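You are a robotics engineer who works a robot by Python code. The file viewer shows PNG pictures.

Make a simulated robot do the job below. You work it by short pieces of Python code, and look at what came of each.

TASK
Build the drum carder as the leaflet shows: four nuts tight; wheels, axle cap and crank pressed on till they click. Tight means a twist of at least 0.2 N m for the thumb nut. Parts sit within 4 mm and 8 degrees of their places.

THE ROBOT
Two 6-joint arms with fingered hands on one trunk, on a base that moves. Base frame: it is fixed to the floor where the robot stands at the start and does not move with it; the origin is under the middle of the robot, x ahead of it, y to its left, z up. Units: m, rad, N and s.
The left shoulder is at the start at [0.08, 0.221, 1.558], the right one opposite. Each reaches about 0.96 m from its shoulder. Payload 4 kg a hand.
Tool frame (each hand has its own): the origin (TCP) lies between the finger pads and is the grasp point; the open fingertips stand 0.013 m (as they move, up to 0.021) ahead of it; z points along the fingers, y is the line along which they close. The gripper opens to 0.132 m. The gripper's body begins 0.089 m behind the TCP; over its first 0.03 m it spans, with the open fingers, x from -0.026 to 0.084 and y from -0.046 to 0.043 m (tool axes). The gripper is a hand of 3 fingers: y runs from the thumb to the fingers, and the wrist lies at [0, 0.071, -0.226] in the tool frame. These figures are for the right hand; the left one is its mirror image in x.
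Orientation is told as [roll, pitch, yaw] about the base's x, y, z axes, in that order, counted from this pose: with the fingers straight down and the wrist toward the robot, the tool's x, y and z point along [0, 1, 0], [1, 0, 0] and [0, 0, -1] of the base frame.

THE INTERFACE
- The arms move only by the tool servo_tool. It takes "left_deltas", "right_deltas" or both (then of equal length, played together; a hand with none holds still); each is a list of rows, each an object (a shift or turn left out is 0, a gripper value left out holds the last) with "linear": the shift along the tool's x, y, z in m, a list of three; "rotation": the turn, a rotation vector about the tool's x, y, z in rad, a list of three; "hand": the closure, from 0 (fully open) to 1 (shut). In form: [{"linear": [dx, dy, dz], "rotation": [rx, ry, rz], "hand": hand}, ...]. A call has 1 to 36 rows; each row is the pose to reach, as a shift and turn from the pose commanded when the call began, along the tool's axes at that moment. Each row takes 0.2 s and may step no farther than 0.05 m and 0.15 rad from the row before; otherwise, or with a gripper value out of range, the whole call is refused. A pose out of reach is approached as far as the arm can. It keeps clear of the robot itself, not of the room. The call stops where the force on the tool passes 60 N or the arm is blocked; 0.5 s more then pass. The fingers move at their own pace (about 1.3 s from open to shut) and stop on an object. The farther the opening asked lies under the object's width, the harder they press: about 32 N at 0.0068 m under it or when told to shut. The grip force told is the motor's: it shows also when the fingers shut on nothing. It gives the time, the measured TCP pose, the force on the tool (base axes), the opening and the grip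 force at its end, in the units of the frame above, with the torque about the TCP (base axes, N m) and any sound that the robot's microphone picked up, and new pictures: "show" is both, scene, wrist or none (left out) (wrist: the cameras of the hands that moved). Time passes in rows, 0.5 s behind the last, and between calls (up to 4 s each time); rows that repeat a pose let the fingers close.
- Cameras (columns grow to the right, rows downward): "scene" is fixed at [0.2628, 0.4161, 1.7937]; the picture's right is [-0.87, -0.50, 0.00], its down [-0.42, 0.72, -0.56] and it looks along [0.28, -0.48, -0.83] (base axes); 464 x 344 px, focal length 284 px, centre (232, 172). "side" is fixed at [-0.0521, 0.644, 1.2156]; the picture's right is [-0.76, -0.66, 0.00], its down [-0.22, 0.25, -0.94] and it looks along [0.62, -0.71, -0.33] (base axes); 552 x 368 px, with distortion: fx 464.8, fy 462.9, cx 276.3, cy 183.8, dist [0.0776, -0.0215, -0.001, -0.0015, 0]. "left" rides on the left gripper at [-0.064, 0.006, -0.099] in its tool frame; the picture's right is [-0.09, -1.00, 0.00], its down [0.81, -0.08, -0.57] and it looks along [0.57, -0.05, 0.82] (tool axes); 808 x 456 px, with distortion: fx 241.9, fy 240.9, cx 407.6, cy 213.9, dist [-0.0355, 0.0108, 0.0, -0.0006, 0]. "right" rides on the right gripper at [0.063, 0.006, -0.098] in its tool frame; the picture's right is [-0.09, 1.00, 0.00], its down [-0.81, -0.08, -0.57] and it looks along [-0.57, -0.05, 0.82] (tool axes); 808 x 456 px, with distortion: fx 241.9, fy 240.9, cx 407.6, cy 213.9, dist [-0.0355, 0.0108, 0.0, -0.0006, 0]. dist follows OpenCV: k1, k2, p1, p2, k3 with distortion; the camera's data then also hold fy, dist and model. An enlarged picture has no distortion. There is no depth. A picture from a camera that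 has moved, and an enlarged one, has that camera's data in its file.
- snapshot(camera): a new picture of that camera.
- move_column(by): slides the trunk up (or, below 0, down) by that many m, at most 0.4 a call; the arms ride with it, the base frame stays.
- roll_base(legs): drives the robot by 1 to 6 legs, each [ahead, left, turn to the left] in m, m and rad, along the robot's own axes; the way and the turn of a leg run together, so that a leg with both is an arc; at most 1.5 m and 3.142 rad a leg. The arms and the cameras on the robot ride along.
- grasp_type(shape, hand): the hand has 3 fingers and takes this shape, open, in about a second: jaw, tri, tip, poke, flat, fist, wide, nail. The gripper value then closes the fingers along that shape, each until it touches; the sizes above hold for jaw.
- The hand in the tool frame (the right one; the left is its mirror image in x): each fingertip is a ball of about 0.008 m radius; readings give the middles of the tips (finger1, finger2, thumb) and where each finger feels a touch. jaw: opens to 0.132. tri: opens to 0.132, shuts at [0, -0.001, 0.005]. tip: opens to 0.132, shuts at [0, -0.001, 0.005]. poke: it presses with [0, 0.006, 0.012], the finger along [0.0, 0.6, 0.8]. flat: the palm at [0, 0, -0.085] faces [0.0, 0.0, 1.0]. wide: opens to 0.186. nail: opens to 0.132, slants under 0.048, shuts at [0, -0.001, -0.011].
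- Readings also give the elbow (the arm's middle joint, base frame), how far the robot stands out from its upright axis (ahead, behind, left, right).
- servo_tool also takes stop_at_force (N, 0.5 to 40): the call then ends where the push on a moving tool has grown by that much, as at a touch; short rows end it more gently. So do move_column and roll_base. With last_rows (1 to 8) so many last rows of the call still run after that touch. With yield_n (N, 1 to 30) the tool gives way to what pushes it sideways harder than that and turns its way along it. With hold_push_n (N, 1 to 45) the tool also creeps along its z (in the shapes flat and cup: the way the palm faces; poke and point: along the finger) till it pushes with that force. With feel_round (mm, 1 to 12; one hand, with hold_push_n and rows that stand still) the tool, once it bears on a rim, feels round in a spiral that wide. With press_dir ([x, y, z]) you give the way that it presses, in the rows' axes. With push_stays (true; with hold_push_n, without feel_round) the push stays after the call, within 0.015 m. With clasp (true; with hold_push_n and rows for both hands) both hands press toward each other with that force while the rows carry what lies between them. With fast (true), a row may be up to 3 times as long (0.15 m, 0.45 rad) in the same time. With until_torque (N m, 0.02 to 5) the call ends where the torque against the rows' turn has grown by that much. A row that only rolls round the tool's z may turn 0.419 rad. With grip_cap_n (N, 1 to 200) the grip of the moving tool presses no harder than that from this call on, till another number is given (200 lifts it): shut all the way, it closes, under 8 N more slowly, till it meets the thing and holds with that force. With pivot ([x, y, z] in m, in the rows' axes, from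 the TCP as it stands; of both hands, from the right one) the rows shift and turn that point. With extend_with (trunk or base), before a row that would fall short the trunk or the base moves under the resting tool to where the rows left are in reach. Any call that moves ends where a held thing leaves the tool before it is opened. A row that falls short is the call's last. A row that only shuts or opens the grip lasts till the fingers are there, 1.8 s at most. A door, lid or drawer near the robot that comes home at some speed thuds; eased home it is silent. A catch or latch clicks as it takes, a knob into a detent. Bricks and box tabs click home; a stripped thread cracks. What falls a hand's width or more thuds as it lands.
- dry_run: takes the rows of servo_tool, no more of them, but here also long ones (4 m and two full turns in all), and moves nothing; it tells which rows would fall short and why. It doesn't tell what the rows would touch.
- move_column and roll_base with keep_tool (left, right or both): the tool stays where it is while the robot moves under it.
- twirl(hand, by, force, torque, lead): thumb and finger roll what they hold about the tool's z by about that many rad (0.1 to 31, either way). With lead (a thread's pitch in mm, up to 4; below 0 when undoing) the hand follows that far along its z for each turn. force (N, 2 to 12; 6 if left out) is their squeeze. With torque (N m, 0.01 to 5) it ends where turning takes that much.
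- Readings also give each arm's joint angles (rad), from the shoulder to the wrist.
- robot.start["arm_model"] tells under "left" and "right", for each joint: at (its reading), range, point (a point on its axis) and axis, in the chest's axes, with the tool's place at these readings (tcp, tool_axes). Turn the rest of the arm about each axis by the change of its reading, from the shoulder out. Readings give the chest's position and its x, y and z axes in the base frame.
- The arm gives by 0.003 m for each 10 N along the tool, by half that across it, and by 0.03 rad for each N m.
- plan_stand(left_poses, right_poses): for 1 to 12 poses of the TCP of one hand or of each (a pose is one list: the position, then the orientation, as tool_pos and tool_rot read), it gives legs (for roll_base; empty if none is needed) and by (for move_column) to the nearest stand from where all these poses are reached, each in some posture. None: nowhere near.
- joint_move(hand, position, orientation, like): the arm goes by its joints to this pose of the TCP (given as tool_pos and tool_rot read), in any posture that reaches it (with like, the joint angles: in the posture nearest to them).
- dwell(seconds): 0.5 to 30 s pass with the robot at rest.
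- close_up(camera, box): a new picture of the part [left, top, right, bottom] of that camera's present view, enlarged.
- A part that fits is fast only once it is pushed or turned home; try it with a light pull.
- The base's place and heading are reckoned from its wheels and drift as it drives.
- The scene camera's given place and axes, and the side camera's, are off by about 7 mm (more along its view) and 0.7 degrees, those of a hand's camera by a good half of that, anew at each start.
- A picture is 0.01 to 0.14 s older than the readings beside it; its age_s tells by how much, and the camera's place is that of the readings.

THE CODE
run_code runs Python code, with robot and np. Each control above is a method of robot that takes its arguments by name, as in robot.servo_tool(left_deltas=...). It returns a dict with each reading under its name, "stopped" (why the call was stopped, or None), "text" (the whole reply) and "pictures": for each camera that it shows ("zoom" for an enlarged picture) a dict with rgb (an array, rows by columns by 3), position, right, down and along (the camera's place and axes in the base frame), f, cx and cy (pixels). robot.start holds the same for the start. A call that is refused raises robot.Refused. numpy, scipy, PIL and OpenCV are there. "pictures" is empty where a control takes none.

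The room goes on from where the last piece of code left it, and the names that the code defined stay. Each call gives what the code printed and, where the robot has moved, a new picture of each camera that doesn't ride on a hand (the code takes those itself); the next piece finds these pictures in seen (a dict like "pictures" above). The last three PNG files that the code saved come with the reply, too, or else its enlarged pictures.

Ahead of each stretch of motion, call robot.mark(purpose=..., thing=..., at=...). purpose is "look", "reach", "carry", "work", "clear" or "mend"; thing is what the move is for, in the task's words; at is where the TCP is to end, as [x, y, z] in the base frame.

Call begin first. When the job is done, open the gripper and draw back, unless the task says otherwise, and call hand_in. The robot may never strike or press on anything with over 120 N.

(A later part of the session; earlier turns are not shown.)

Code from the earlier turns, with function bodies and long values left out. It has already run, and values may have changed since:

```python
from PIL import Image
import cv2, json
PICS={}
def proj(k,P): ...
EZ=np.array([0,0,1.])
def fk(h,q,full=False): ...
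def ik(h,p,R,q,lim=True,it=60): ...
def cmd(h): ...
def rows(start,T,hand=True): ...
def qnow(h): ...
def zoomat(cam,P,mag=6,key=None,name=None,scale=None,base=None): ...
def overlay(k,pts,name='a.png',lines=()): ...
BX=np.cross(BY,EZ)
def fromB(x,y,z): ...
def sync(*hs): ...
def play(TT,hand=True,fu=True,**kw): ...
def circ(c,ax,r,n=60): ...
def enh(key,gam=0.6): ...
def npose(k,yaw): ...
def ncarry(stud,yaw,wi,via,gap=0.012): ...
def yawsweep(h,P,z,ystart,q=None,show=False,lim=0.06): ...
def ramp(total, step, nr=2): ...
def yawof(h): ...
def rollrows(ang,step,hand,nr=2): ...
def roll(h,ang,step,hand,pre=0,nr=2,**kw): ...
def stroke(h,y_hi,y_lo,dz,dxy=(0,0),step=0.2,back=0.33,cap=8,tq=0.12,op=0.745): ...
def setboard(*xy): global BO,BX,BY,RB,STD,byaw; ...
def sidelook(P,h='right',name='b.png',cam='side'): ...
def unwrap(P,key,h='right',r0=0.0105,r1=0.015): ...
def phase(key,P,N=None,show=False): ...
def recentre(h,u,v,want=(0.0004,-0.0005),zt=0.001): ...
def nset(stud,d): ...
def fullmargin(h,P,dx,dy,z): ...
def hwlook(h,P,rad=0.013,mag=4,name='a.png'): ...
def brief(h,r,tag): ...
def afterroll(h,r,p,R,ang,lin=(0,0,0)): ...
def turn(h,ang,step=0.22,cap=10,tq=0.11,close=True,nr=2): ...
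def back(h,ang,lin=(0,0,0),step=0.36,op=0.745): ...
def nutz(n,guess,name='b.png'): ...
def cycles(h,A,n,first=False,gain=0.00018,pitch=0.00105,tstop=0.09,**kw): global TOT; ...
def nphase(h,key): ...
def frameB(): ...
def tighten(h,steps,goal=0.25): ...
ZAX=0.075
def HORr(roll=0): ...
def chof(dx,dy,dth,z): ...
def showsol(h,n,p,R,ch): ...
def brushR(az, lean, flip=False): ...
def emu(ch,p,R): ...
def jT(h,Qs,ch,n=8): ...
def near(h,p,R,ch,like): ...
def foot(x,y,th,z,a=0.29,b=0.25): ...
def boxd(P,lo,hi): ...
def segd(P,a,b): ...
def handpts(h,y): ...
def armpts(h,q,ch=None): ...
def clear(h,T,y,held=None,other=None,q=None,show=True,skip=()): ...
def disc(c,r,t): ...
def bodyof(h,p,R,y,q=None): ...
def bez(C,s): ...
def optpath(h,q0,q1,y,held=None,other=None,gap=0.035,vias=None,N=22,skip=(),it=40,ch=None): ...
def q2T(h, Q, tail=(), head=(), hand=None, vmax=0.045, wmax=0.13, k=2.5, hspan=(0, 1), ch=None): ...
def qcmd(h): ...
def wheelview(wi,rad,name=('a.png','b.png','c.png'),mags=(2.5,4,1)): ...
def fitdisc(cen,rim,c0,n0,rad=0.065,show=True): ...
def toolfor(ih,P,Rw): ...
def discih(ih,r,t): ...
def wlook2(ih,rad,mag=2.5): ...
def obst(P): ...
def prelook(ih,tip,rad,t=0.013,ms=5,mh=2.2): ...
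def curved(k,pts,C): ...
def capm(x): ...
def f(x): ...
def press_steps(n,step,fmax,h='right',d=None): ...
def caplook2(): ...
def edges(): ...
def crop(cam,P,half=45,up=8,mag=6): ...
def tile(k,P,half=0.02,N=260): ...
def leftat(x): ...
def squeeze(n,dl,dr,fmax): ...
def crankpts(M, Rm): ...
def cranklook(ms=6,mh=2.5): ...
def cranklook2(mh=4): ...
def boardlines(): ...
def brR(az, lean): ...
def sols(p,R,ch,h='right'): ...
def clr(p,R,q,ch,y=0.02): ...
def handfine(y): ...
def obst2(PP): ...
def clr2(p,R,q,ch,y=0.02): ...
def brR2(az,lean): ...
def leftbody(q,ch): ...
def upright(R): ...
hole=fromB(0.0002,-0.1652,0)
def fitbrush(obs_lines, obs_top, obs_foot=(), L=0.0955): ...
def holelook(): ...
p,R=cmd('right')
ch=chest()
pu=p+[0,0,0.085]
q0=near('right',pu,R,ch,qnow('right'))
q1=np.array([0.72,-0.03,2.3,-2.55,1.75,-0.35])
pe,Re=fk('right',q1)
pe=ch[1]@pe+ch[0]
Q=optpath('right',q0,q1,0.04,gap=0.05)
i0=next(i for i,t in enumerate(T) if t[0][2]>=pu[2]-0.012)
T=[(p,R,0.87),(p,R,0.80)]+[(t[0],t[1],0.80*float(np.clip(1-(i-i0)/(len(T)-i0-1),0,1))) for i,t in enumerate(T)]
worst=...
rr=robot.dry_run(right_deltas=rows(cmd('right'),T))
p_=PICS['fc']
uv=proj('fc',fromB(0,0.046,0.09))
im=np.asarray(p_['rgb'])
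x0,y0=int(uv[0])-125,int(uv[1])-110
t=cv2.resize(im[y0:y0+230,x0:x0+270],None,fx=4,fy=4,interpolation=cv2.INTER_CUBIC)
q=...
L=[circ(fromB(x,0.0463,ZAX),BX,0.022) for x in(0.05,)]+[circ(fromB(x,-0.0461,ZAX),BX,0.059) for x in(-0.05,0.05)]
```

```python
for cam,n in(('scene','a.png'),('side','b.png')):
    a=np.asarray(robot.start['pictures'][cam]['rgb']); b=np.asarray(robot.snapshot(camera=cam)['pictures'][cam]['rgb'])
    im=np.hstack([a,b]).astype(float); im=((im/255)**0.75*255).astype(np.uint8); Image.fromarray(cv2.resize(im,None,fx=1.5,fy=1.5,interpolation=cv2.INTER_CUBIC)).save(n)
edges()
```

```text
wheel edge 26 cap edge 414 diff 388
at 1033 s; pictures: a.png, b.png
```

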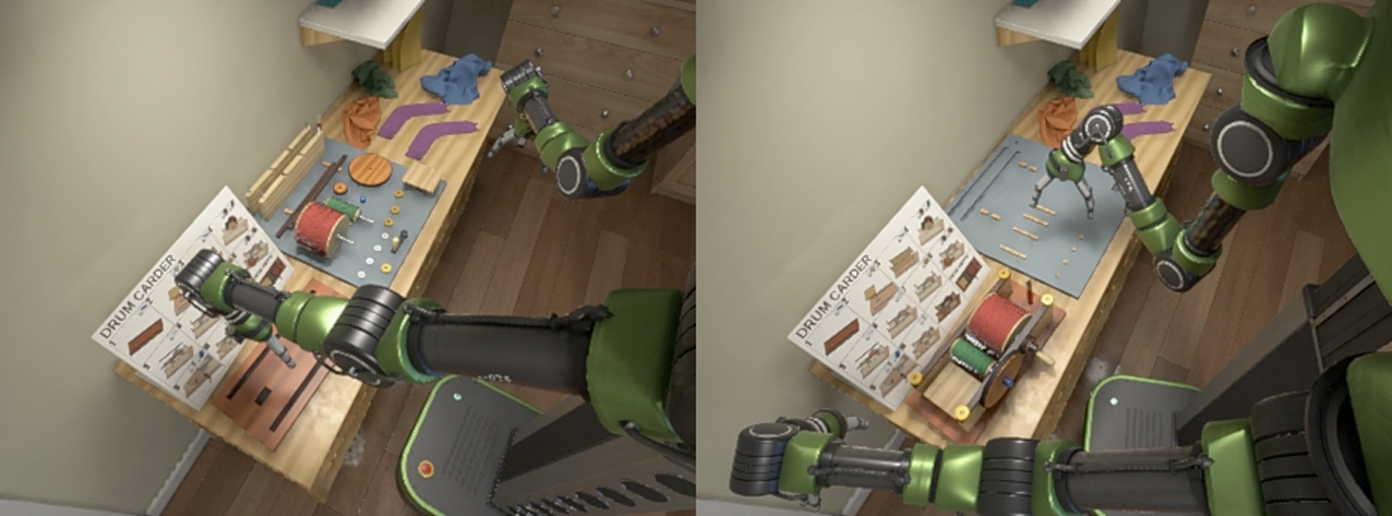

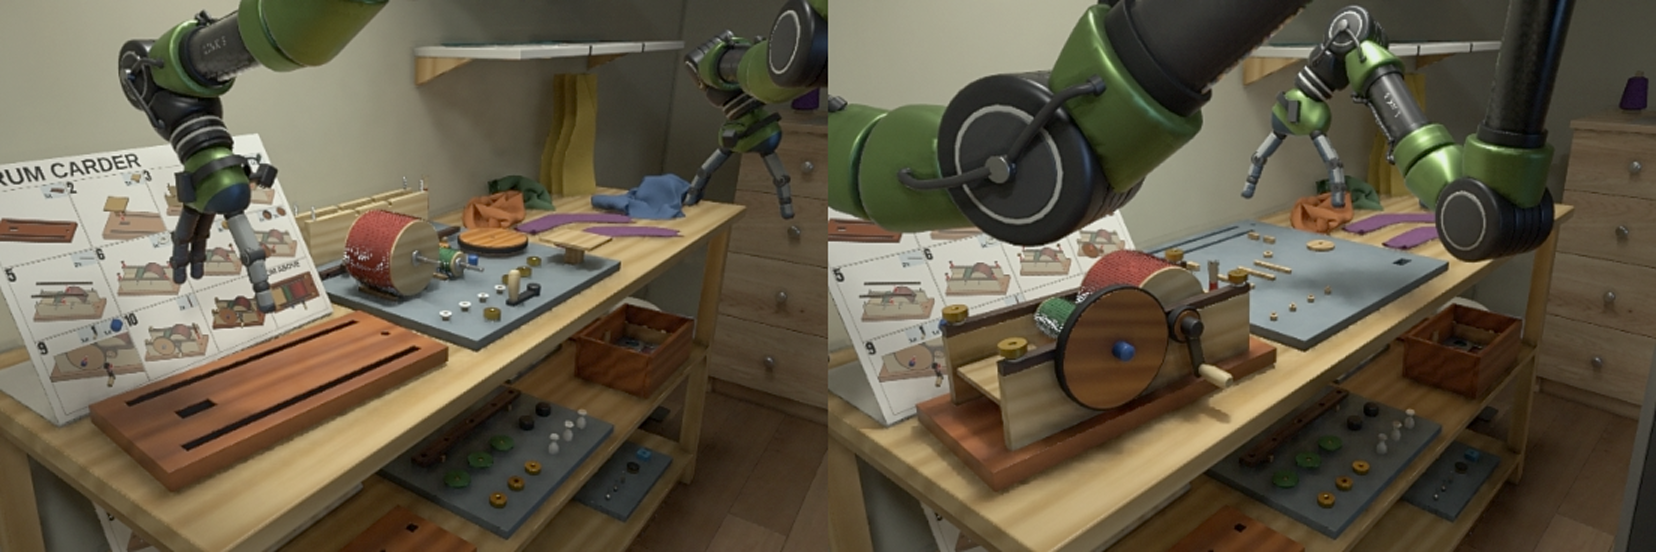

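Request:
hand_in()

```text
Handed in.
```

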